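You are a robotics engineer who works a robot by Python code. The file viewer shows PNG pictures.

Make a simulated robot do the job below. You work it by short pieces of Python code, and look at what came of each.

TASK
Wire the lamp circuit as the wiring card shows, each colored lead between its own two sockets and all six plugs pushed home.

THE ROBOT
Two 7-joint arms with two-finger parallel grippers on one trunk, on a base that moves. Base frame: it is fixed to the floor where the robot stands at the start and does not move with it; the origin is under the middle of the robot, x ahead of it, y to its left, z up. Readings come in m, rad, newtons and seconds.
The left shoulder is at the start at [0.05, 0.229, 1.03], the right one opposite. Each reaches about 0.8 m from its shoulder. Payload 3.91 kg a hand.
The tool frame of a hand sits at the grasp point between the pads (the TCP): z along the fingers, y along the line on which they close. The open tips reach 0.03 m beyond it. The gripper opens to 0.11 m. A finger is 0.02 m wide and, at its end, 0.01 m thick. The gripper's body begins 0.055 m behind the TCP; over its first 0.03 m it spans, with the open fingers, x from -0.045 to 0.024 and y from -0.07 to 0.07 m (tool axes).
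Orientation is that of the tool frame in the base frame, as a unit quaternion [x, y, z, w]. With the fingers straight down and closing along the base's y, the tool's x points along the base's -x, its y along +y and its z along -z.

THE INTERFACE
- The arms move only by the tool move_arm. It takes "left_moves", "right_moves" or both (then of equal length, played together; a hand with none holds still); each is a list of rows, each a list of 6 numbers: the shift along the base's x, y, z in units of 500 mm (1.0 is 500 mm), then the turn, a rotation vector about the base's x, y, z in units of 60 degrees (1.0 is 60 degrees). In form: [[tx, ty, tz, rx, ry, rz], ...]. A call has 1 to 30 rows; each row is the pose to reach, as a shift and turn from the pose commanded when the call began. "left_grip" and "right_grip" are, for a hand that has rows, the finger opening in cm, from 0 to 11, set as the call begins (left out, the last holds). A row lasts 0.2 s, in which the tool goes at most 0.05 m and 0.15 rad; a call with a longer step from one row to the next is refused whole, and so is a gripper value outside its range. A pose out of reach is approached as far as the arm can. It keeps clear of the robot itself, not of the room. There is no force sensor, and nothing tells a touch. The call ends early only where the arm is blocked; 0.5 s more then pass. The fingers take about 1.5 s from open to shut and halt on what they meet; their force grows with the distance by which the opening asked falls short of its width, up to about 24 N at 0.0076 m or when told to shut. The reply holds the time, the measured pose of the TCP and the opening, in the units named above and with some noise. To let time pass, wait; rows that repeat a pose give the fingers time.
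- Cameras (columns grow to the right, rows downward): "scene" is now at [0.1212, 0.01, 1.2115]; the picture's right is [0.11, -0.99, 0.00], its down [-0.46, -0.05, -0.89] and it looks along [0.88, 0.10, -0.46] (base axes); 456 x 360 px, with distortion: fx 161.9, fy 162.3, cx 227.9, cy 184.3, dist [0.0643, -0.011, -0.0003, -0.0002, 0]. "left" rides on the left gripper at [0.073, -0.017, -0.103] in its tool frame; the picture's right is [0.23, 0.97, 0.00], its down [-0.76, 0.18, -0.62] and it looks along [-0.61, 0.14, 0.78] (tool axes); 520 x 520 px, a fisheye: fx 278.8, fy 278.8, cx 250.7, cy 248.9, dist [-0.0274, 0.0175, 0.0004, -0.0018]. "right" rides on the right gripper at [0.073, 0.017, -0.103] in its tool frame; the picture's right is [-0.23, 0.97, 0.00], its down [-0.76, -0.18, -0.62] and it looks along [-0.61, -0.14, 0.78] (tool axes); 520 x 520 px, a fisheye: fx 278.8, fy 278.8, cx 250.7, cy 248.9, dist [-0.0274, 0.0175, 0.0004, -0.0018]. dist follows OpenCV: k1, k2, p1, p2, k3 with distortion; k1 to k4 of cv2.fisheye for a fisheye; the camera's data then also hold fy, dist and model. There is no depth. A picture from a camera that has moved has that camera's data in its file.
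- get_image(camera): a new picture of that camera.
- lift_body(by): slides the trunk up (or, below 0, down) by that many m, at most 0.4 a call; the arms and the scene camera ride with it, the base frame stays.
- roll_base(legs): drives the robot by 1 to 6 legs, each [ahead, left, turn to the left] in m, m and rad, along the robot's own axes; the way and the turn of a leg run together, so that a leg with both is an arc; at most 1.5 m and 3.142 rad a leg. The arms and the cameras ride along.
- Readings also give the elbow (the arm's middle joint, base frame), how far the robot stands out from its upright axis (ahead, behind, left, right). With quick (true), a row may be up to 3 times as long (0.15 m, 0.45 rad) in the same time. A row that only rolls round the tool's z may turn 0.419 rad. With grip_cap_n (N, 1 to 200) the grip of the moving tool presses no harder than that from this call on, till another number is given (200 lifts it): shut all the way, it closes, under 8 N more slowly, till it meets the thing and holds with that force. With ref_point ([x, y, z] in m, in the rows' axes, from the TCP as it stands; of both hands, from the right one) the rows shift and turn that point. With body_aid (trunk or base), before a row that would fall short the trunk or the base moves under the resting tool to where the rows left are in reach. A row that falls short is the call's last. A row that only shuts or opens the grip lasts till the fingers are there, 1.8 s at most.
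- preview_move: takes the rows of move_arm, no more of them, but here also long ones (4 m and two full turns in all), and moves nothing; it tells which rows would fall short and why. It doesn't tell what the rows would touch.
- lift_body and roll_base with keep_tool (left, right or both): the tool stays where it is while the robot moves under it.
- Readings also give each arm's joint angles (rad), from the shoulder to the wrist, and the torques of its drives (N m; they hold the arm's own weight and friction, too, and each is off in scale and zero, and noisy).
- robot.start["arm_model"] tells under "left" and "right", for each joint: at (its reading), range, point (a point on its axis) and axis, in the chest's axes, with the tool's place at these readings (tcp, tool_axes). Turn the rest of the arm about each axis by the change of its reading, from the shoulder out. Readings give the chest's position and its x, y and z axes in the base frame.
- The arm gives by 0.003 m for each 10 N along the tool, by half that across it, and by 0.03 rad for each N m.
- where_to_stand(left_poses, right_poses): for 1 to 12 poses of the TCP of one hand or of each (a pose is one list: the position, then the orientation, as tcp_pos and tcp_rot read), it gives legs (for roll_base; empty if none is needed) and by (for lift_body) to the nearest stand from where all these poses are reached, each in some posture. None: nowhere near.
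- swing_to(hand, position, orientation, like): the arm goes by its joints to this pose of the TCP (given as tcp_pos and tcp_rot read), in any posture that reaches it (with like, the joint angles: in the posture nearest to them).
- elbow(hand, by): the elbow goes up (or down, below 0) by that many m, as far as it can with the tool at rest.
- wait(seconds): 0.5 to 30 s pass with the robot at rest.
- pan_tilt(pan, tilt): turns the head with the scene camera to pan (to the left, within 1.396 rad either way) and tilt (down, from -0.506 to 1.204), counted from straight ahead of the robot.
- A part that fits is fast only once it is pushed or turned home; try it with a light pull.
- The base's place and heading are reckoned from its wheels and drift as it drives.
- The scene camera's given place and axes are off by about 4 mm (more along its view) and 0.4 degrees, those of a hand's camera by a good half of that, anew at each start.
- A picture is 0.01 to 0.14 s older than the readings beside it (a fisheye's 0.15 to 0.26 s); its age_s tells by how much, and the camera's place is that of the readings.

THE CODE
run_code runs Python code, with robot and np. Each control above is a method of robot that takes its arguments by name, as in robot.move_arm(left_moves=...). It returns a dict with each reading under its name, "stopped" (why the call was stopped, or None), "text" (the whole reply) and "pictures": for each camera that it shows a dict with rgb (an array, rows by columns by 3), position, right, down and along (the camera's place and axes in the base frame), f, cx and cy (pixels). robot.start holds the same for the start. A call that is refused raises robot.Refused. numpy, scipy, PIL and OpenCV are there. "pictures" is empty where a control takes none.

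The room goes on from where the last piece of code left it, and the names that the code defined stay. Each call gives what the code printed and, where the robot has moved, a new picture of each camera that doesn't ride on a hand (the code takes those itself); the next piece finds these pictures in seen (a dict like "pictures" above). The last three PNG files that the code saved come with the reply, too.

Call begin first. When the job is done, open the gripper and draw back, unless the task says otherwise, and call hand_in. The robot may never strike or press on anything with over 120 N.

Request:
begin()

```text
The code runs in /workdir/runs/start0.
clock: 0.0
left_tcp_pos: [0.4039, 0.261, 1.1005]
left_tcp_rot: [0.0, 1.0, 0.0, 0.0]
left_opening: 0.11
left_joint angles: [2.201, 0.888, -1.566, 1.663, -1.096, 2.011, -2.255]
left_joint torques: [10.25, -2.92, 5.15, -2.46, 0.08, 0.2, -0.36]
left_elbow: [0.2201, 0.4557, 1.1534]
right_tcp_pos: [0.3269, -0.1291, 1.1349]
right_tcp_rot: [0.0, 1.0, 0.0, 0.0]
right_opening: 0.11
right_joint angles: [2.18, 0.602, -1.306, 1.768, -0.895, 2.011, -1.747]
right_joint torques: [8.99, -0.8, 5.08, -3.33, 0.08, -0.1, 0.01]
right_elbow: [0.2674, -0.3866, 1.1877]
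trunk travel left (down, up): [-0.25, 0.253]
robot x, y, heading: [-0.0014, 0.0019, -0.002]
stands out: [0.452, 0.295, 0.519, 0.455]
chest position: [0.0011, -0.0011, 1.0306]
chest axes: [[1.0, 0.0, 0.0], [0.0, 1.0, 0.0], [0.0, 0.0, 1.0]]
head pan, tilt: [0.108, 0.478]
at 0 s; pictures: scene
```

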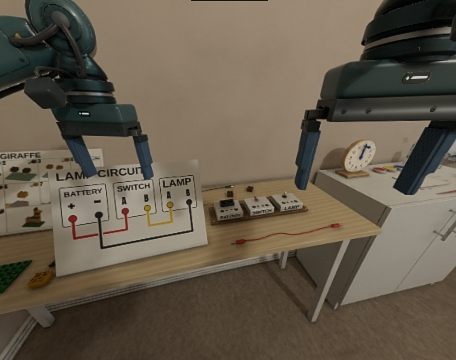

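```python
from PIL import Image
import cv2
print(robot.start.keys())
print(robot.start['arm_model'])
def snap(cam, name=None, scale=2):
    r = robot.get_image(camera=cam)
    p = r['pictures'][cam]
    im = Image.fromarray(np.asarray(p['rgb']).astype(np.uint8))
    im = im.resize((im.width*scale, im.height*scale), Image.LANCZOS)
    im.save(name or f'{cam}.png')
    return p
for c in ['scene','left','right']:
    p = snap(c, scale=3 if c=='scene' else 2)
    print({k:v for k,v in p.items() if k!='rgb'})
```

```text
dict_keys(['stopped', 'text', 'clock', 'left_tcp_pos', 'left_tcp_rot', 'left_opening', 'left_joint angles', 'left_joint torques', 'left_elbow', 'right_tcp_pos', 'right_tcp_rot', 'right_opening', 'right_joint angles', 'right_joint torques', 'right_elbow', 'trunk travel left (down, up)', 'robot x, y, heading', 'stands out', 'chest position', 'chest axes', 'head pan, tilt', 'pictures', 'arm_model'])
{'left': {'at': [2.20138, 0.88802, -1.56469, 1.664, -1.09607, 2.00992, -2.25566], 'range': [[-1.15192, 2.96706], [-0.40143, 2.56563], [-2.56563, 2.56563], [0.03491, 2.51327], [-2.86234, 2.86234], [-2.00713, 2.00713], [-3.00197, 3.00197]], 'point': [[0.05, 0.1646, 0.0], [0.05, 0.229, 0.0], [0.0974, 0.3012, 0.0346], [0.2204, 0.4569, 0.1246], [0.2867, 0.4039, 0.1737], [0.4036, 0.261, 0.2605], [0.4036, 0.261, 0.2055]], 'axis': [[0.0, -1.0, 0.0], [-0.5896, 0.0, 0.8077], [-0.5096, -0.7758, -0.372], [0.5934, -0.0038, -0.8049], [-0.5729, 0.7004, -0.4257], [0.7741, 0.633, -0.0002], [-0.0002, 0.0006, 1.0]], 'slides': [False, False, False, False, False, False, False], 'tcp': [0.4036, 0.2609, 0.0705], 'tool_axes': [[-1.0, -0.0006, -0.0002], [-0.0006, 1.0, -0.0006], [0.0002, -0.0006, -1.0]]}, 'right': {'at': [2.17922, 0.60179, -1.30481, 1.76837, -0.8957, 2.00992, -1.74777], 'range':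 [[-1.15192, 2.96706], [-0.40143, 2.56563], [-2.56563, 2.56563], [0.03491, 2.51327], [-2.86234, 2.86234], [-2.00713, 2.00713], [-3.00197, 3.00197]], 'point': [[0.05, -0.1646, 0.0], [0.05, -0.229, 0.0], [0.1129, -0.2816, 0.0438], [0.2657, -0.3886, 0.1566], [0.2954, -0.311, 0.2087], [0.3279, -0.1293, 0.2955], [0.3279, -0.1293, 0.2405]], 'axis': [[0.0, -1.0, 0.0], [0.5716, 0.0, -0.8206], [0.6764, -0.5661, 0.4712], [-0.6736, -0.2168, 0.7066], [0.1593, 0.891, 0.4252], [-0.9844, 0.176, 0.0001], [-0.0001, 0.0, -1.0]], 'slides': [False, False, False, False, False, False, False], 'tcp': [0.3279, -0.1293, 0.1055], 'tool_axes': [[-1.0, 0.0, 0.0001], [0.0, 1.0, 0.0], [-0.0001, 0.0, -1.0]]}}
{'position': array([0.1212, 0.01  , 1.2115]), 'right': array([ 0.1076, -0.9942,  0.    ]), 'down': array([-0.4577, -0.0495, -0.8877]), 'along': array([ 0.8826,  0.0955, -0.4604]), 'f': 161.9, 'cx': 227.9, 'cy': 184.3, 'fy': 162.3, 'dist': array([ 0.0643, -0.011 , -0.0003, -0.0002,  0.    ]), 'model': 'radial', 'age_s': 0.026}
{'position': array([0.3294, 0.2446, 1.204 ]), 'right': array([-0.2274,  0.9738, -0.0019]), 'down': array([0.7611, 0.179 , 0.6234]), 'along': array([ 0.6075,  0.1403, -0.7818]), 'f': 278.8, 'cx': 250.7, 'cy': 248.9, 'fy': 278.8, 'dist': array([-0.0274,  0.0175,  0.0004, -0.0018]), 'model': 'fisheye', 'age_s': 0.241}
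{'position': array([ 0.255 , -0.113 ,  1.2396]), 'right': array([ 2.272e-01,  9.738e-01, -1.000e-04]), 'down': array([ 0.7613, -0.1775,  0.6235]), 'along': array([ 0.6072, -0.1418, -0.7818]), 'f': 278.8, 'cx': 250.7, 'cy': 248.9, 'fy': 278.8, 'dist': array([-0.0274,  0.0175,  0.0004, -0.0018]), 'model': 'fisheye', 'age_s': 0.228}
at 0 s; pictures: scene.png, left.png, right.png
```

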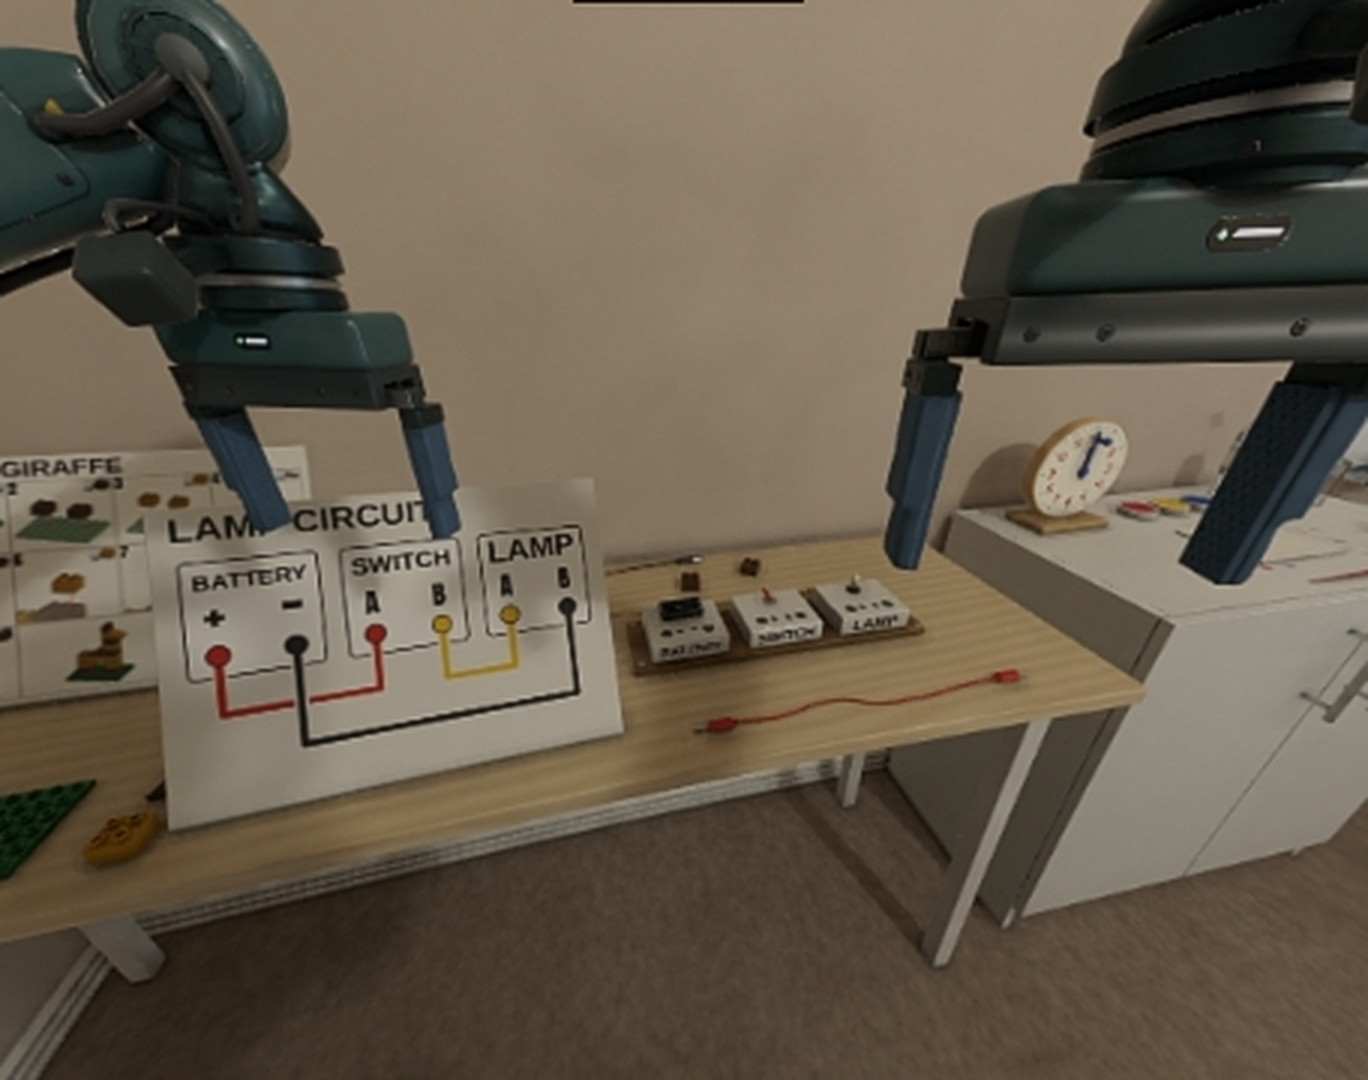

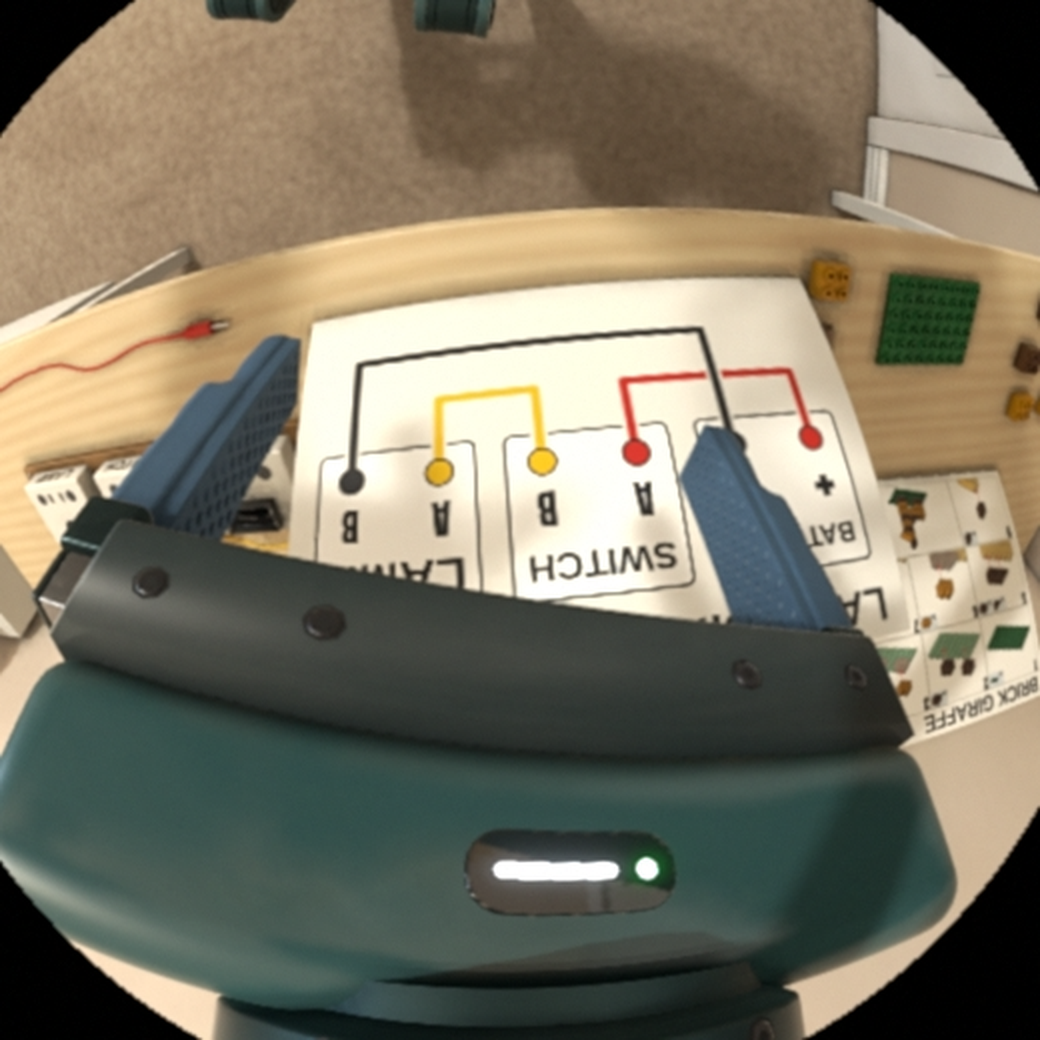

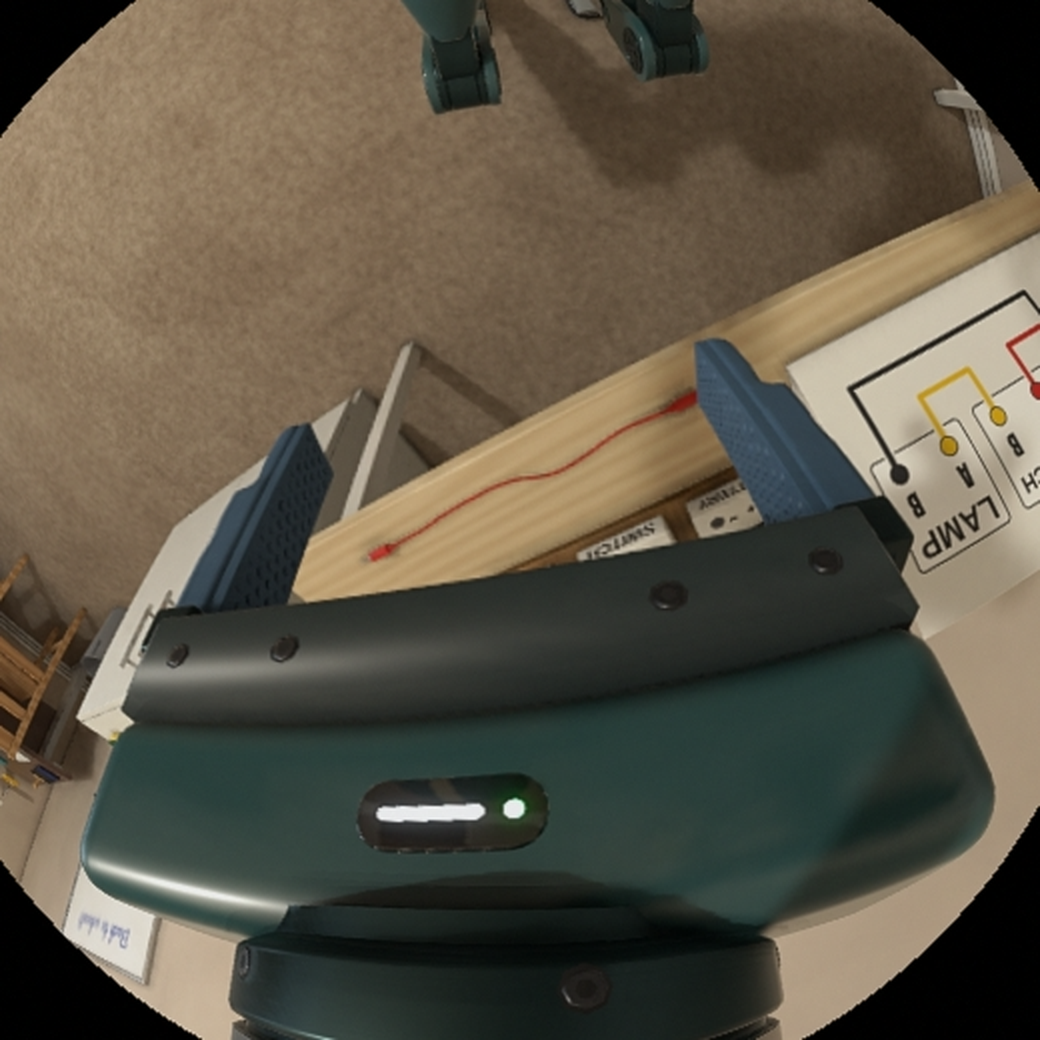

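```python
from scipy.spatial.transform import Rotation as Rot
import time, pickle
def Kmat(p): return np.array([[p['f'],0,p['cx']],[0,p['fy'],p['cy']],[0,0,1.]])
def Rcam(p):
    R=np.stack([p['right'],p['down'],p['along']],1).astype(float)
    u,s,vt=np.linalg.svd(R); return u@vt
def ray(p,uv):
    uv=np.array(uv,float).reshape(-1,1,2)
    if p['model']=='fisheye':
        x=(uv[:,0,0]-p['cx'])/p['f']; y=(uv[:,0,1]-p['cy'])/p['fy']
        td=np.hypot(x,y); k=p['dist']; t=td.copy()
        for _ in range(20):
            f=t*(1+k[0]*t**2+k[1]*t**4+k[2]*t**6+k[3]*t**8)-td
            df=1+3*k[0]*t**2+5*k[1]*t**4+7*k[2]*t**6+9*k[3]*t**8
            t=t-f/df
        s=np.sin(t)/np.maximum(td,1e-12)
        d=np.stack([x*s,y*s,np.cos(t)],1)
    else:
        n=cv2.undistortPointsIter(uv,Kmat(p),np.array(p['dist'],float),None,None,(3,100,1e-9)).reshape(-1,2)
        d=np.c_[n,np.ones(len(n))]; d/=np.linalg.norm(d,axis=1)[:,None]
    d=d@Rcam(p).T
    return d[0] if len(d)==1 else d
def proj(p,X):
    X=np.array(X,float).reshape(-1,3)
    c=(X-p['position'])@Rcam(p)
    if p['model']=='fisheye':
        r=np.hypot(c[:,0],c[:,1]); t=np.arctan2(r,c[:,2]); k=p['dist']
        td=t*(1+k[0]*t**2+k[1]*t**4+k[2]*t**6+k[3]*t**8)
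        s=td/np.maximum(r,1e-12)
        uv=np.stack([p['cx']+p['f']*c[:,0]*s,p['cy']+p['fy']*c[:,1]*s],1)
    else:
        uv=cv2.projectPoints(c.reshape(-1,1,3),np.zeros(3),np.zeros(3),Kmat(p),np.array(p['dist'],float))[0].reshape(-1,2)
    return uv[0] if len(uv)==1 else uv
def onz(p,uv,z):
    d=ray(p,uv); o=np.array(p['position'])
    if d.ndim==1: return o+d*(z-o[2])/d[2]
    return o+d*((z-o[2])/d[:,2])[:,None]
def tri(obs):
    A=np.zeros((3,3));b=np.zeros(3)
    for p,uv in obs:
        d=ray(p,uv);M=np.eye(3)-np.outer(d,d);A+=M;b+=M@np.array(p['position'])
    X=np.linalg.solve(A,b)
    return X,[np.round(proj(p,X)-np.array(uv),1) for p,uv in obs]
np.set_printoptions(precision=4,suppress=True,linewidth=150)
P={c:robot.get_image(camera=c)['pictures'][c] for c in ['scene','left','right']}
def s(u,v,k): return ((u+.5)/k-.5,(v+.5)/k-.5)
print(tri([(P['scene'],s(720,724,3)),(P['left'],s(200,329,2))]))
print(tri([(P['scene'],s(1007,677,3)),(P['right'],s(381,552,2))]))
print('card corner',tri([(P['scene'],s(623,732,3)),(P['left'],s(313,323,2)),(P['right'],s(788,365,2))]))
print('card corner',tri([(P['scene'],s(169,829,3)),(P['left'],s(799,277,2))]))
print('card blk',tri([(P['scene'],s(567,606,3)),(P['left'],s(351,481,2)),(P['right'],s(899,474,2))]))
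```

```text
(array([0.5364, 0.014 , 0.7749]), [array([-0.1,  0.1]), array([-0.2,  0.2])])
(array([ 0.6736, -0.3595,  0.7637]), [array([0.4, 0.3]), array([0.6, 0.3])])
card corner (array([0.5193, 0.1229, 0.768 ]), [array([0.5, 0.2]), array([0.2, 0.3]), array([ 0.7, -0.2])])
card corner (array([0.372 , 0.5141, 0.7705]), [array([-1.1,  0.3]), array([-1.1,  0.3])])
card blk (array([0.5775, 0.1933, 0.8969]), [array([0.9, 0.3]), array([0.6, 0.3]), array([1.2, 0. ])])
at 0 s; pictures: none, as the robot has not moved
```

```python
p=P['scene']
for n,uv in dict(tab_fr=(1143,688),tab_br=(925,540),tab_f1=(700,785),tab_f2=(0,925),tab_b=(610,563),board_fl=(640,675),board_fr=(923,632),board_bl=(627,622),blackplug=(688,560),brick1=(690,585),brick2=(750,570),cab=(1168,622)).items():
    print(n,onz(p,s(*uv,3),0.762))
for n,uv in dict(leg1=(937,963),leg2=(846,805),leg3=(145,978),cab=(1010,925),cab2=(1300,850)).items():
    print(n,onz(p,s(*uv,3),0.0))
im=Image.fromarray(p['rgb']).crop((180,160,400,270)).resize((1320,660),Image.BICUBIC); im.save('c.png')
```

```text
tab_fr [ 0.6776 -0.5167  0.762 ]
tab_br [ 1.0996 -0.3905  0.762 ]
tab_f1 [0.4657 0.0312 0.762 ]
tab_f2 [0.2965 0.5699 0.762 ]
tab_b [0.9293 0.243  0.762 ]
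board_fl [0.623  0.1252 0.762 ]
board_fr [ 0.7664 -0.2838  0.762 ]
board_bl [0.7412 0.1688 0.762 ]
blackplug [0.9578 0.094  0.762 ]
brick1 [0.864  0.0808 0.762 ]
brick2 [ 0.9307 -0.0264  0.762 ]
cab [ 0.8382 -0.6531  0.762 ]
leg1 [ 0.7089 -0.4418  0.    ]
leg2 [ 1.0363 -0.3271  0.    ]
leg3 [0.5342 1.1206 0.    ]
cab [ 0.7996 -0.6203  0.    ]
cab2 [ 1.0661 -1.3781  0.    ]
at 0 s; pictures: c.png
```

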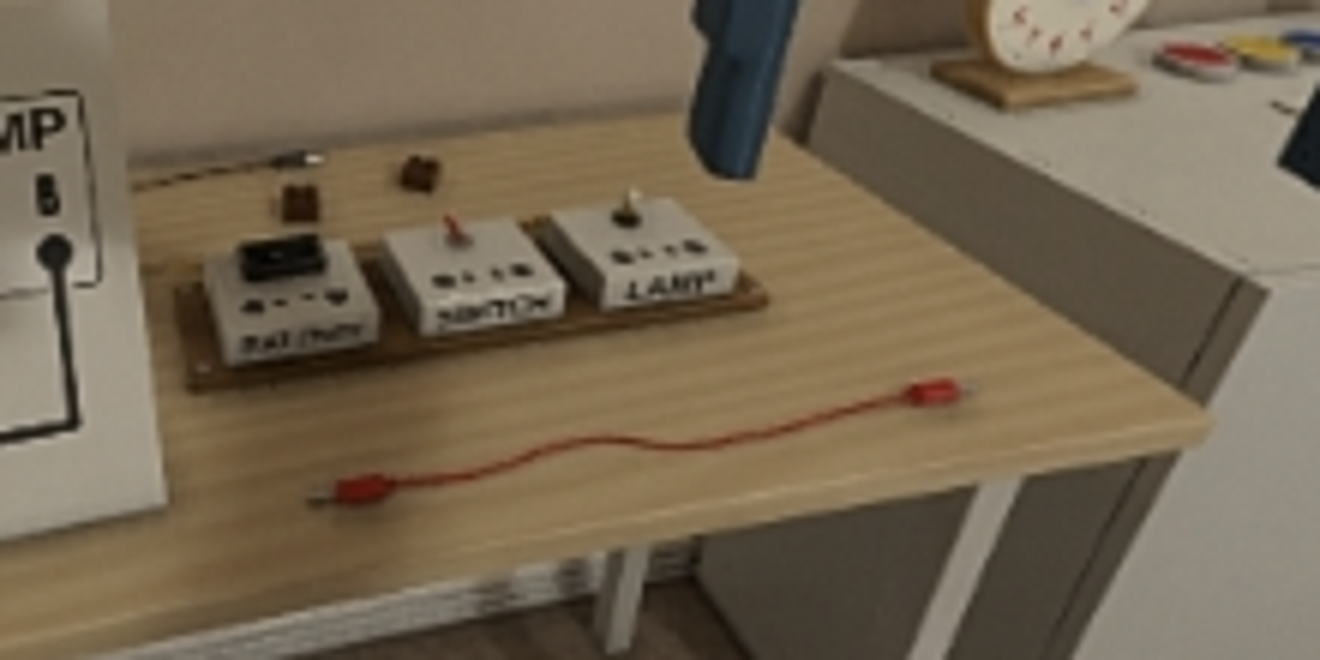

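```python
r=robot.pan_tilt(pan=0,tilt=1.2)
p=snap('scene','a.png',3)
print({k:v for k,v in p.items() if k!='rgb'})
r=robot.pan_tilt(pan=-1.0,tilt=0.9)
p2=snap('scene','b.png',2)
r=robot.pan_tilt(pan=0,tilt=0.7)
print(r['text'])
```

```text
{'position': array([0.0856, 0.    , 1.1553]), 'right': array([-0.0004, -1.    ,  0.    ]), 'down': array([-0.9322,  0.0004, -0.362 ]), 'along': array([ 0.362 , -0.0001, -0.9322]), 'f': 161.9, 'cx': 227.9, 'cy': 184.3, 'fy': 162.3, 'dist': array([ 0.0643, -0.011 , -0.0003, -0.0002,  0.    ]), 'model': 'radial', 'age_s': 0.033}
clock: 4.8
left_tcp_pos: [0.404, 0.261, 1.1005]
left_tcp_rot: [0.0, 1.0, 0.0, 0.0]
left_opening: 0.11
left_joint angles: [2.201, 0.888, -1.566, 1.663, -1.096, 2.011, -2.255]
left_joint torques: [10.22, -3.14, 5.09, -2.29, 0.06, 0.19, -0.41]
left_elbow: [0.2201, 0.4557, 1.1534]
right_tcp_pos: [0.3269, -0.1291, 1.1349]
right_tcp_rot: [0.0, 1.0, 0.0, 0.0]
right_opening: 0.11
right_joint angles: [2.18, 0.602, -1.306, 1.768, -0.895, 2.011, -1.747]
right_joint torques: [9.0, -0.79, 5.11, -3.32, 0.09, -0.1, 0.02]
right_elbow: [0.2674, -0.3866, 1.1877]
trunk travel left (down, up): [-0.25, 0.253]
robot x, y, heading: [-0.0014, 0.0019, -0.002]
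stands out: [0.452, 0.295, 0.52, 0.455]
chest position: [0.0011, -0.0011, 1.0306]
chest axes: [[1.0, 0.0, 0.0], [0.0, 1.0, 0.0], [0.0, 0.0, 1.0]]
head pan, tilt: [0.002, 0.7]
at 5 s; pictures: scene, a.png, b.png
```

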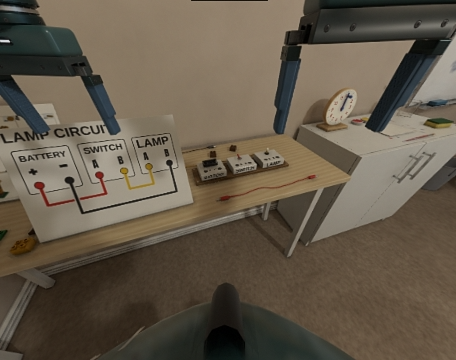

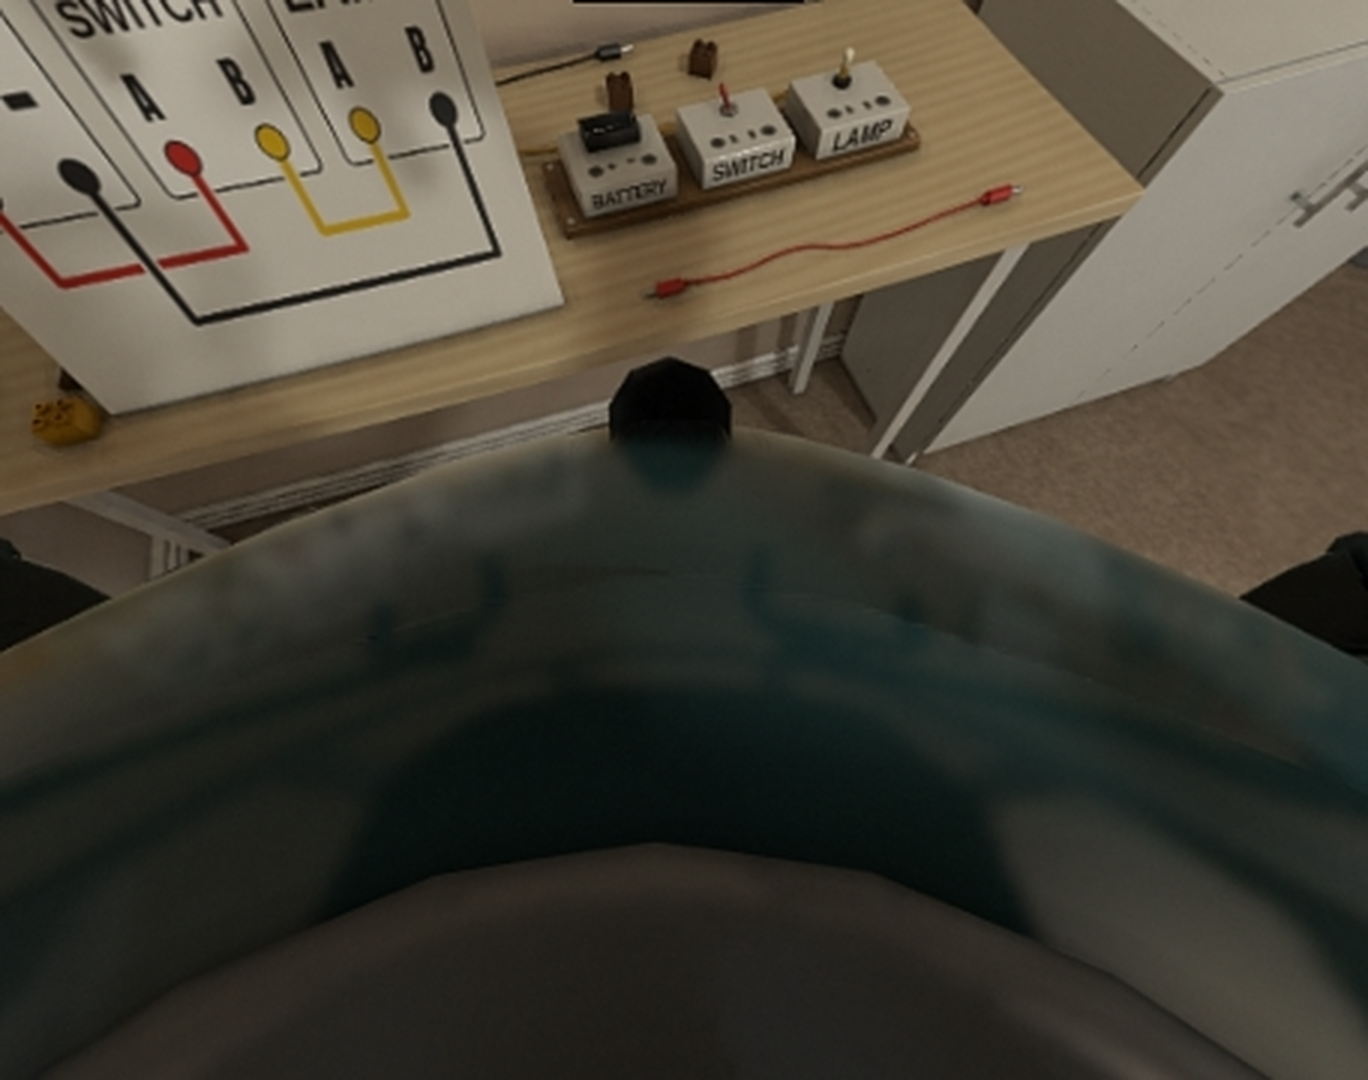

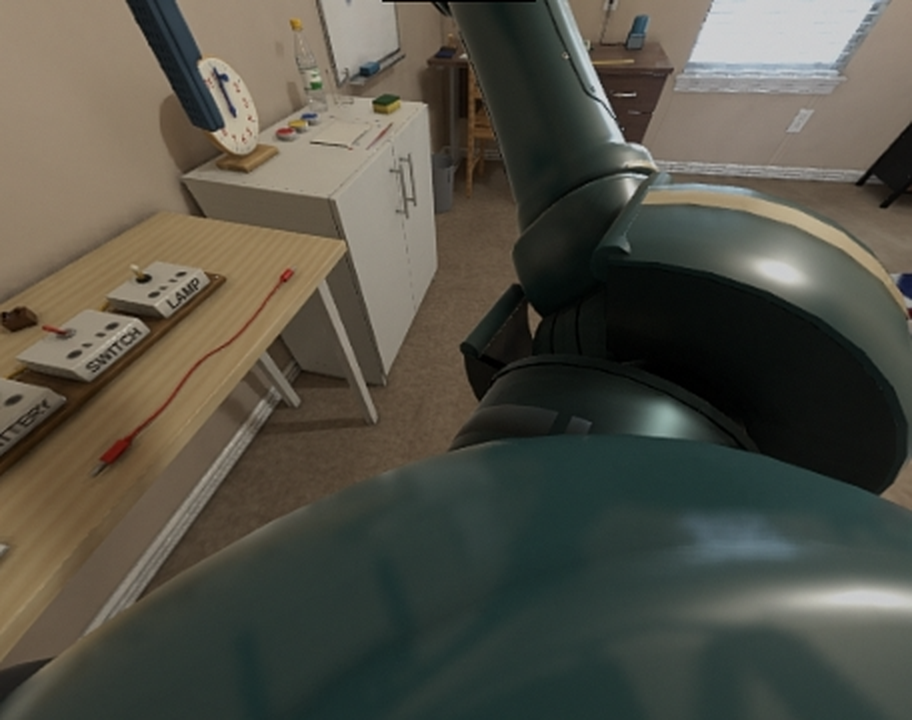

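```python
print(tri([(P['left'],s(245,15,2)),(P['right'],s(465,105,2))]))
print(tri([(P['left'],s(452,30,2)),(P['right'],s(672,73,2))]))
def pose(r,h): return np.array(r[h+'_tcp_pos']),Rot.from_quat(r[h+'_tcp_rot'])
ST={'r':r}
CMD={h:pose(r,h) for h in ['left','right']}
CMD['left']=(CMD['left'][0],Rot.from_quat([0,1,0,0]));CMD['right']=(CMD['right'][0],Rot.from_quat([0,1,0,0]))
def rows_to(p0,R0,p1,R1,step=0.04,astep=0.13,nmin=1):
    dp=np.array(p1)-p0; rv=(R1*R0.inv()).as_rotvec()
    n=max(nmin,int(np.ceil(np.linalg.norm(dp)/step)),int(np.ceil(np.linalg.norm(rv)/astep)))
    return [list(np.r_[dp*i/n/0.5,rv*i/n/(np.pi/3)]) for i in range(1,n+1)]
p0,R0=CMD['right']
R1=Rot.from_rotvec([0,0.8,0])*R0
print(robot.preview_move(right_moves=rows_to(p0,R0,p0+[0,0,0.0],R1))['text'])
```

```text
(array([ 0.2057, -0.1547,  0.3982]), [array([-0.6,  1.6]), array([-0. , -1.6])])
(array([0.2074, 0.1456, 0.4002]), [array([-0.6,  1.1]), array([ 0.1, -1.2])])
right hand would fall short: row 7 (row 7: joint 6 at its end (1 is at the shoulder); short by 0.0 m and 0.122 rad; the last pose is in reach with the trunk moved by 0.05 m; with body_aid the robot looks for a place from which the rows are in reach)
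at 5 s; pictures: scene
```

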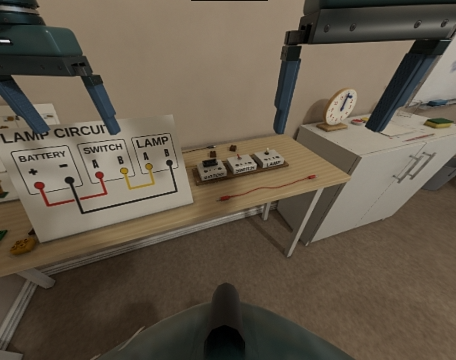

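```python
r=robot.lift_body(by=0.1)
print(r['stopped'])
r=robot.roll_base(legs=[[0,0,0.337],[0.0,-0.28,0],[0.15,0,0]])
print(r['text'])
p=snap('scene','a.png',3)
pl=snap('left'); pr=snap('right')
```

```text
None
clock: 11.9
left_tcp_pos: [0.5261, 0.1637, 1.201]
left_tcp_rot: [-0.169, 0.986, 0.0, 0.0]
left_opening: 0.11
left_joint angles: [2.206, 0.885, -1.564, 1.656, -1.094, 2.016, -2.257]
left_joint torques: [10.19, -2.95, 4.95, -2.64, 0.05, 0.2, -0.41]
left_elbow: [0.2885, 0.2856, 1.2538]
right_tcp_pos: [0.5849, -0.2302, 1.2354]
right_tcp_rot: [-0.169, 0.986, 0.0, -0.001]
right_opening: 0.11
right_joint angles: [2.183, 0.599, -1.304, 1.759, -0.894, 2.016, -1.751]
right_joint torques: [8.78, -0.47, 5.03, -3.46, 0.1, -0.07, 0.0]
right_elbow: [0.611, -0.4917, 1.2845]
trunk travel left (down, up): [-0.347, 0.156]
robot x, y, heading: [0.2304, -0.2174, 0.339]
stands out: [0.452, 0.295, 0.519, 0.454]
chest position: [0.2315, -0.2169, 1.1284]
chest axes: [[0.9431, 0.3325, -0.0006], [-0.3325, 0.9431, 0.0], [0.0005, 0.0002, 1.0]]
head pan, tilt: [0.002, 0.7]
at 12 s; pictures: scene, a.png, left.png, right.png
```

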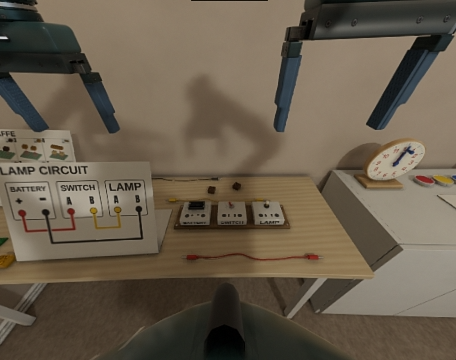

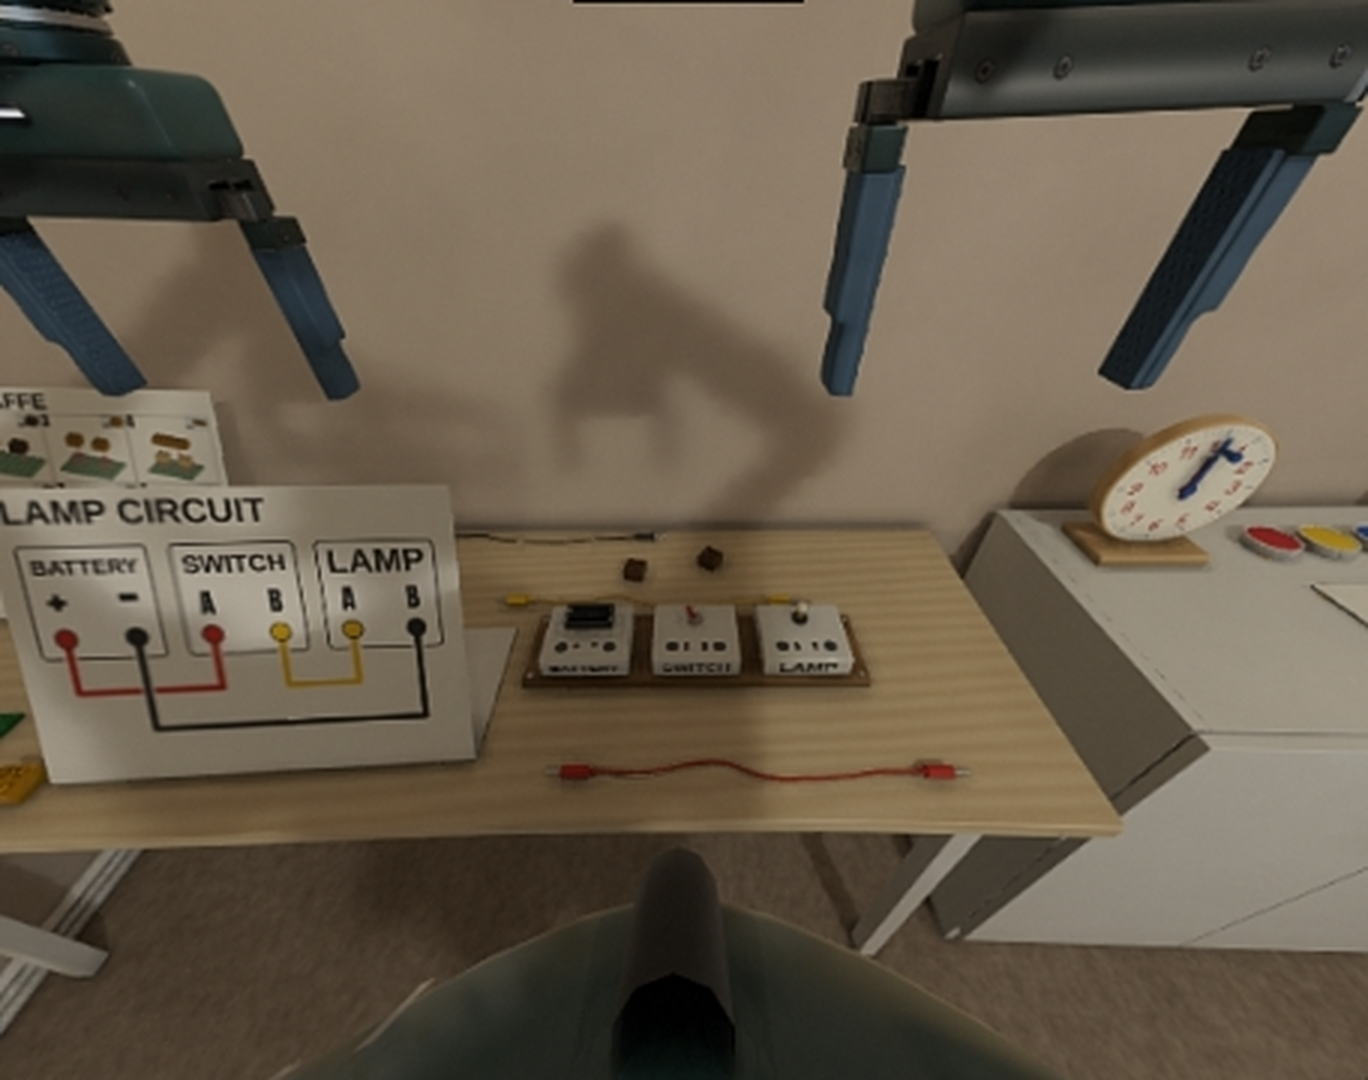

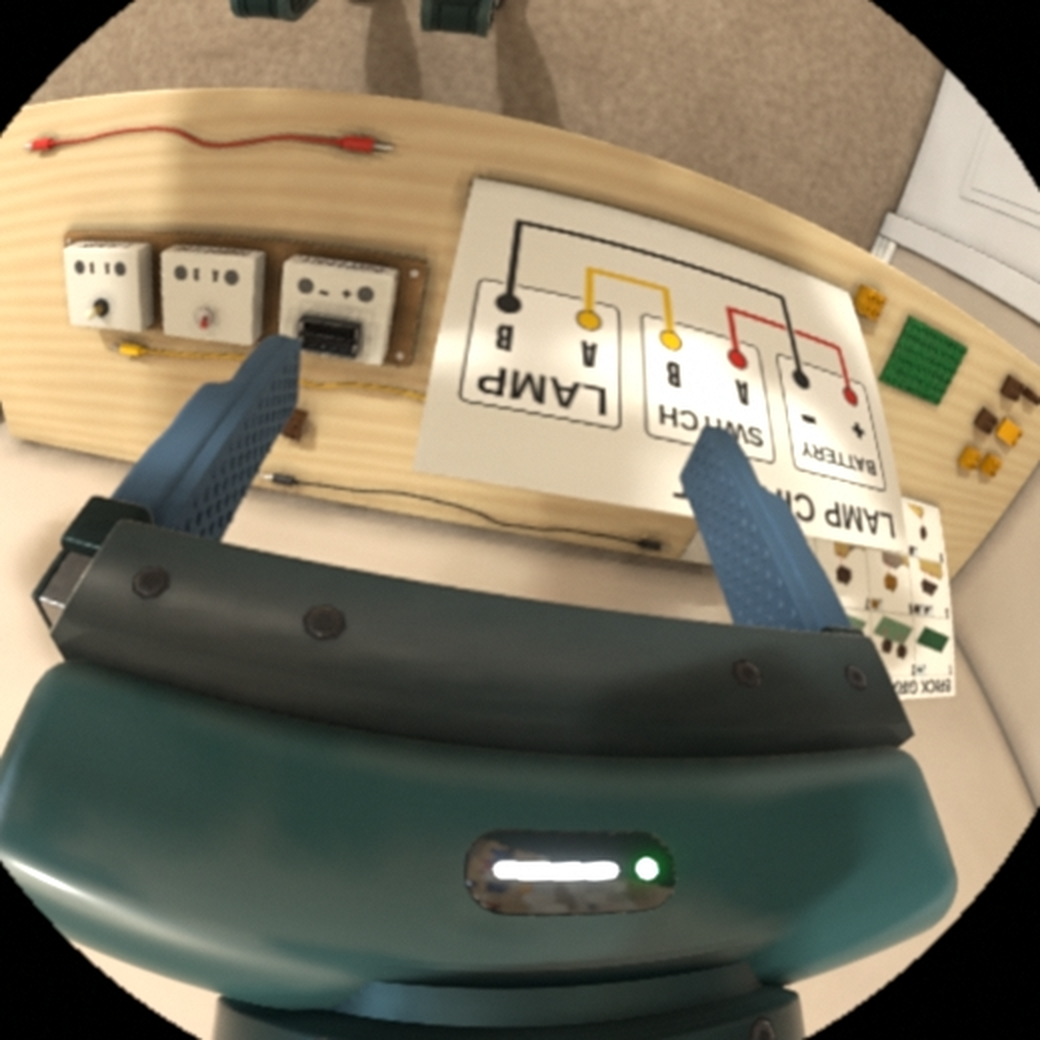

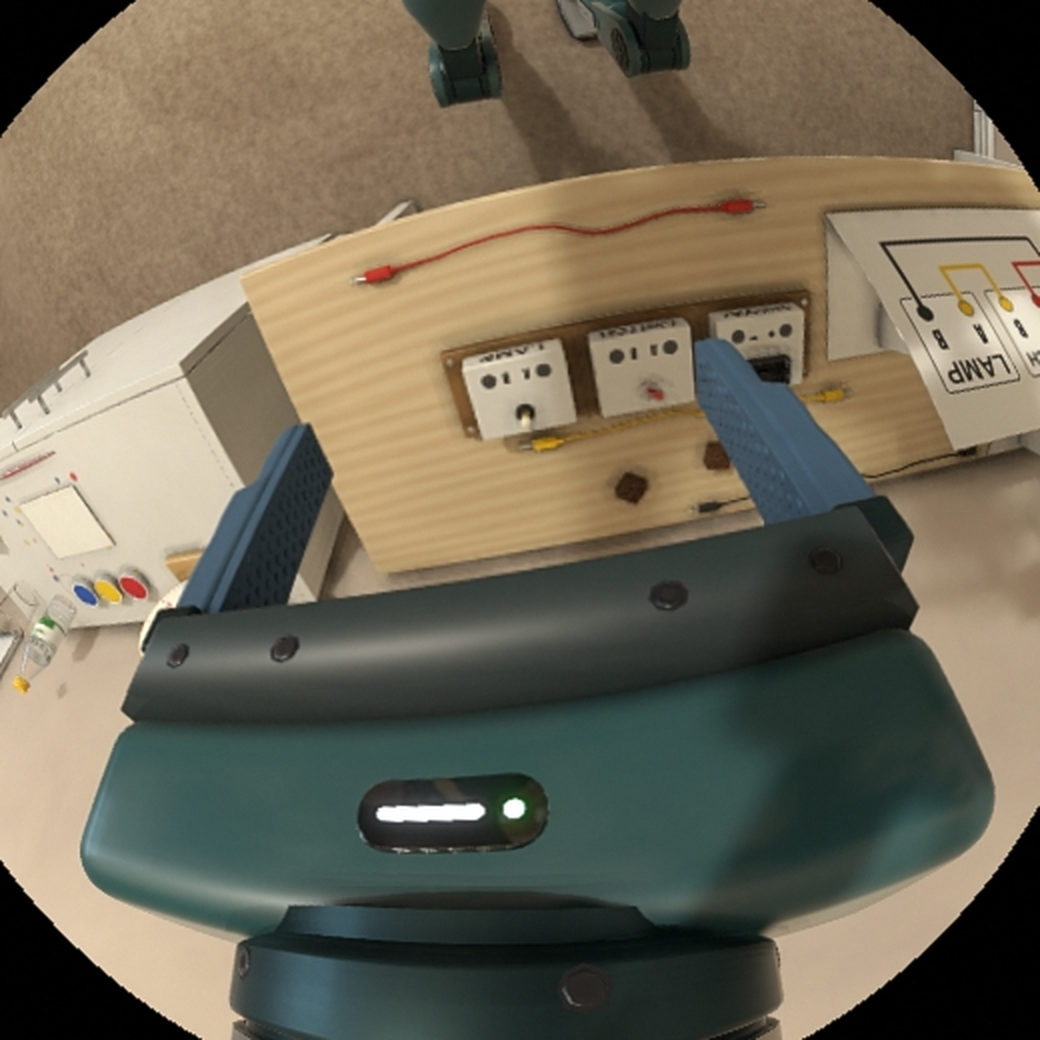

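```python
TH=0.337
RW=Rot.from_rotvec([0,0,TH])   # W -> base
def toW(p):
    q=dict(p)
    for k in ['position','right','down','along']: q[k]=RW.inv().apply(np.array(p[k],float))
    return q
def wpose(r,h): return RW.inv().apply(r[h+'_tcp_pos']), RW.inv()*Rot.from_quat(r[h+'_tcp_rot'])
def pic(cam):
    r=robot.get_image(camera=cam); q=toW(r['pictures'][cam]); q['cam']=cam; q['r']={k:v for k,v in r.items() if k not in('pictures',)}
    return q
def ortho(p,z,xr,yr,res=0.001,grid=0.05,name=None):
    xs=np.arange(xr[1],xr[0],-res); ys=np.arange(yr[1],yr[0],-res)
    X,Y=np.meshgrid(xs,ys,indexing='ij')
    uv=proj(p,np.c_[X.ravel(),Y.ravel(),np.full(X.size,z)]).reshape(X.shape+(2,)).astype(np.float32)
    im=cv2.remap(np.ascontiguousarray(p['rgb']),uv[...,0],uv[...,1],cv2.INTER_CUBIC)
    if grid:
        for x in np.arange(np.ceil(xr[0]/grid)*grid,xr[1],grid):
            v=int(round((xr[1]-x)/res)); cv2.line(im,(0,v),(12,v),(0,0,255),1); cv2.putText(im,f'{x:.3f}',(14,v+4),0,0.4,(0,0,255),1)
            for y in np.arange(np.ceil(yr[0]/grid)*grid,yr[1],grid):
                u=int(round((yr[1]-y)/res)); cv2.drawMarker(im,(u,v),(0,90,255),cv2.MARKER_CROSS,5,1)
        for y in np.arange(np.ceil(yr[0]/grid)*grid,yr[1],grid):
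            u=int(round((yr[1]-y)/res)); cv2.line(im,(u,0),(u,12),(0,0,255),1); cv2.putText(im,f'{y:.3f}',(u-22,24),0,0.4,(0,0,255),1)
    if name: Image.fromarray(im).save(name)
    return im
P={c:pic(c) for c in ['scene','left','right']}
print(P['left']['r'].keys())
for c in P: ortho(P[c],0.765,(0.42,1.05),(-0.75,0.4),0.001,0.1,c+'.png')
print('red L',tri([(P['scene'],s(575,772,3)),(P['left'],s(358,145,2)),(P['right'],s(738,207,2))]))
print('red R',tri([(P['scene'],s(939,772,3)),(P['left'],s(42,145,2)),(P['right'],s(379,274,2))]))
print('yel R',tri([(P['left'],s(131,351,2)),(P['right'],s(545,444,2))]))
print('yel L',tri([(P['scene'],s(517,601,3)),(P['right'],s(831,396,2))]))
print('blk R',tri([(P['scene'],s(645,537,3)),(P['left'],s(284,480,2)),(P['right'],s(708,508,2))]))
print('blk L',tri([(P['left'],s(650,544,2)),(P['right'],s(966,453,2))]))
print('card top R',tri([(P['scene'],s(449,485,3)),(P['left'],s(416,469,2)),(P['right'],s(953,448,2))]))
print('card bot R',tri([(P['scene'],s(475,758,3)),(P['left'],s(475,178,2)),(P['right'],s(825,212,2))]))
for n,a,b,c in [('bat+',(561,647),(366,294),(786,330)),('bat-',(609,647),(306,286),(738,337)),('swA',(672,646),(231,277),(670,348)),('swB',(720,646),(181,273),(616,356)),('lA',(783,646),(120,269),(543,370)),('lB',(830,646),(79,267),(488,381))]:
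    print(n,tri([(P['scene'],s(*a,3)),(P['left'],s(*b,2)),(P['right'],s(*c,2))]))
print(RW.inv().apply(r['chest position']))
```

```text
dict_keys(['stopped', 'text', 'taken'])
red L (array([ 0.5204, -0.1643,  0.7633]), [array([ 0.9, -0.3]), array([0.3, 0.7]), array([ 0.7, -1. ])])
red R (array([ 0.521 , -0.553 ,  0.7701]), [array([ 0.4, -0.3]), array([0.2, 0.5]), array([ 0.1, -0.9])])
yel R (array([ 0.7757, -0.4258,  0.7676]), [array([ 0. , -0.1]), array([0. , 0.1])])
yel L (array([ 0.7955, -0.0214,  0.7412]), [array([0.5, 0.4]), array([0.9, 0.5])])
blk R (array([ 0.9312, -0.2146,  0.764 ]), [array([ 0.9, -0. ]), array([ 0.6, -0.1]), array([ 1.1, -0.1])])
blk L (array([0.9475, 0.2901, 0.7409]), [array([ 0., -0.]), array([0., 0.])])
card top R (array([ 0.6886, -0.0435,  1.0179]), [array([0.9, 0.7]), array([ 0.2, -0.2]), array([1.3, 0.8])])
card bot R (array([ 0.5351, -0.0506,  0.7603]), [array([0.7, 0.8]), array([-0.5,  0.7]), array([1.4, 0.2])])
bat+ (array([ 0.6587, -0.1267,  0.8   ]), [array([0.8, 0.2]), array([0.1, 0.5]), array([ 1. , -0.2])])
bat- (array([ 0.6595, -0.1872,  0.7998]), [array([0.8, 0.1]), array([0.3, 0.4]), array([ 1. , -0.4])])
swA (array([ 0.6588, -0.2674,  0.8028]), [array([0.8, 0. ]), array([0.2, 0.6]), array([ 1.1, -0.6])])
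swB (array([ 0.6593, -0.3274,  0.8019]), [array([0.6, 0.1]), array([0.1, 0.3]), array([ 0.9, -0.2])])
lA (array([ 0.659 , -0.4067,  0.8036]), [array([0.6, 0. ]), array([0.2, 0.3]), array([ 0.8, -0.4])])
lB (array([ 0.6581, -0.4656,  0.8056]), [array([0.9, 0. ]), array([0.3, 0.3]), array([ 1.1, -0.4])])
[ 0.1468 -0.2812  1.1284]
at 12 s; pictures: scene.png, left.png, right.png
```

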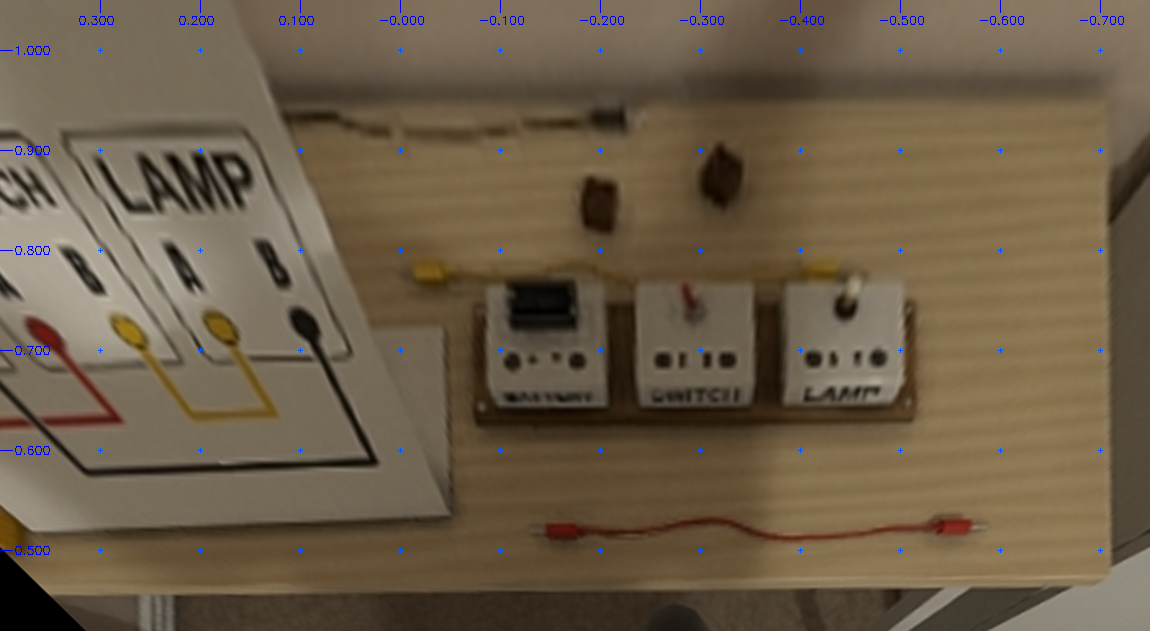

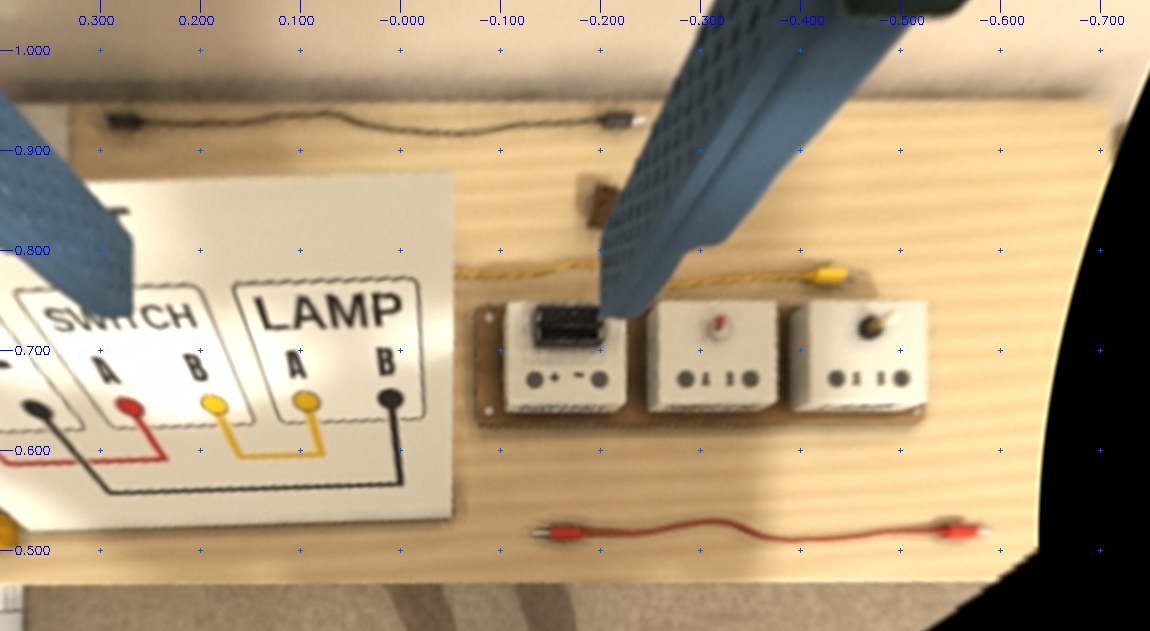

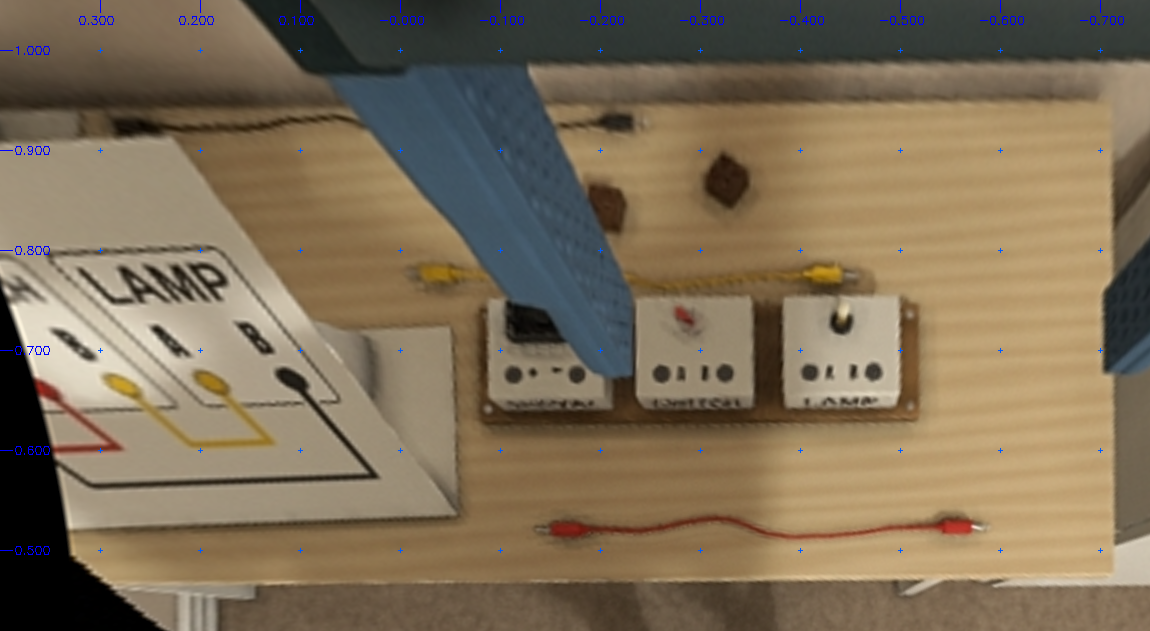

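```python
def upd(r):
    ST['r']=r; return r
def meas(h): return wpose(ST['r'],h)
def sync(h=None):
    for k in ([h] if h else ['left','right']): CMD[k]=meas(k)
def brief(r=None):
    r=r or ST['r']
    for h in ['left','right']:
        p,R=wpose(r,h)
        print(h,'p',p,'z',R.as_matrix()[:,2],'x',R.as_matrix()[:,0],'op',r[h+'_opening'],'elb',RW.inv().apply(r[h+'_elbow']),'q',r[h+'_joint angles'],'err',np.round((p-CMD[h][0])*1000,1),np.round((R*CMD[h][1].inv()).as_rotvec(),3))
    print('chest',RW.inv().apply(r['chest position']),'t',r['clock'],'stopped',r['stopped'])
def mkrows(h,wps,step,astep,nmin=1):
    p0,R0=CMD[h]; pa,Ra=p0,R0; poses=[]
    for pb,Rb in wps:
        pb=np.array(pb,float); Rb=Ra if Rb is None else Rb
        dp=pb-pa; rv=(Rb*Ra.inv()).as_rotvec()
        n=max(nmin,int(np.ceil(np.linalg.norm(dp)/step-1e-9)),int(np.ceil(np.linalg.norm(rv)/astep-1e-9)))
        for i in range(1,n+1): poses.append((pa+dp*i/n,Rot.from_rotvec(rv*i/n)*Ra))
        pa,Ra=pb,Rb
    return poses
def asrows(h,poses):
    p0,R0=CMD[h]
    return [[float(v) for v in np.r_[RW.apply(p-p0)/0.5,RW.apply((R*R0.inv()).as_rotvec())/(np.pi/3)]] for p,R in poses]
def play(h,poses,grip=None,**kw):
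    i=0
    while i<len(poses):
        ch=poses[i:i+30]
        # keep the turn from the start under ~150 deg
        for j,(p,R) in enumerate(ch):
            if (R*CMD[h][1].inv()).magnitude()>2.6: ch=ch[:j]; break
        a={h+'_moves':asrows(h,ch)}
        if grip is not None and i==0: a[h+'_grip']=float(grip)
        r=upd(robot.move_arm(**a,**kw))
        if r['stopped']:
            print('STOPPED',r['stopped']); sync(h); return False
        CMD[h]=ch[-1]; i+=len(ch)
    return True
def go(h,p,R=None,grip=None,step=0.035,astep=0.12,nmin=1,**kw):
    return play(h,mkrows(h,[(p,R)],step,astep,nmin),grip,**kw)
def path(h,wps,grip=None,step=0.035,astep=0.12,**kw):
    return play(h,mkrows(h,wps,step,astep),grip,**kw)
def prev(h,wps,step=0.045,astep=0.14):
    poses=mkrows(h,wps,step,astep)
    if len(poses)>30: poses=mkrows(h,wps,step*len(poses)/24,astep*len(poses)/24)
    return robot.preview_move(**{h+'_moves':asrows(h,poses)})['text']
def grip(h,cm,**kw):
    return play(h,[CMD[h]],cm,**kw)
RD=Rot.from_quat([0,1,0,0])
def ori(yaw=0,tilt=0,roll=0):
    # tilt (deg): fingers lean toward heading yaw; camera on the side away from that heading
    return Rot.from_euler('z',yaw,degrees=True)*Rot.from_euler('y',-tilt,degrees=True)*RD*Rot.from_euler('z',roll,degrees=True)
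def show(p,name,box=None,k=2,rot=False):
    im=Image.fromarray(p['rgb'])
    if box: im=im.crop(box)
    im=im.resize((im.width*k,im.height*k),Image.BICUBIC)
    if rot: im=im.rotate(180)
    im.save(name)
upd(r); sync()
print(ori(0,45).as_matrix())
print(prev('right',[((0.62,-0.45,0.92),ori(0,10))]))
```

```text
[[-0.7071  0.      0.7071]
 [ 0.      1.      0.    ]
 [-0.7071  0.     -0.7071]]
every row is in reach
at 12 s; pictures: scene
```

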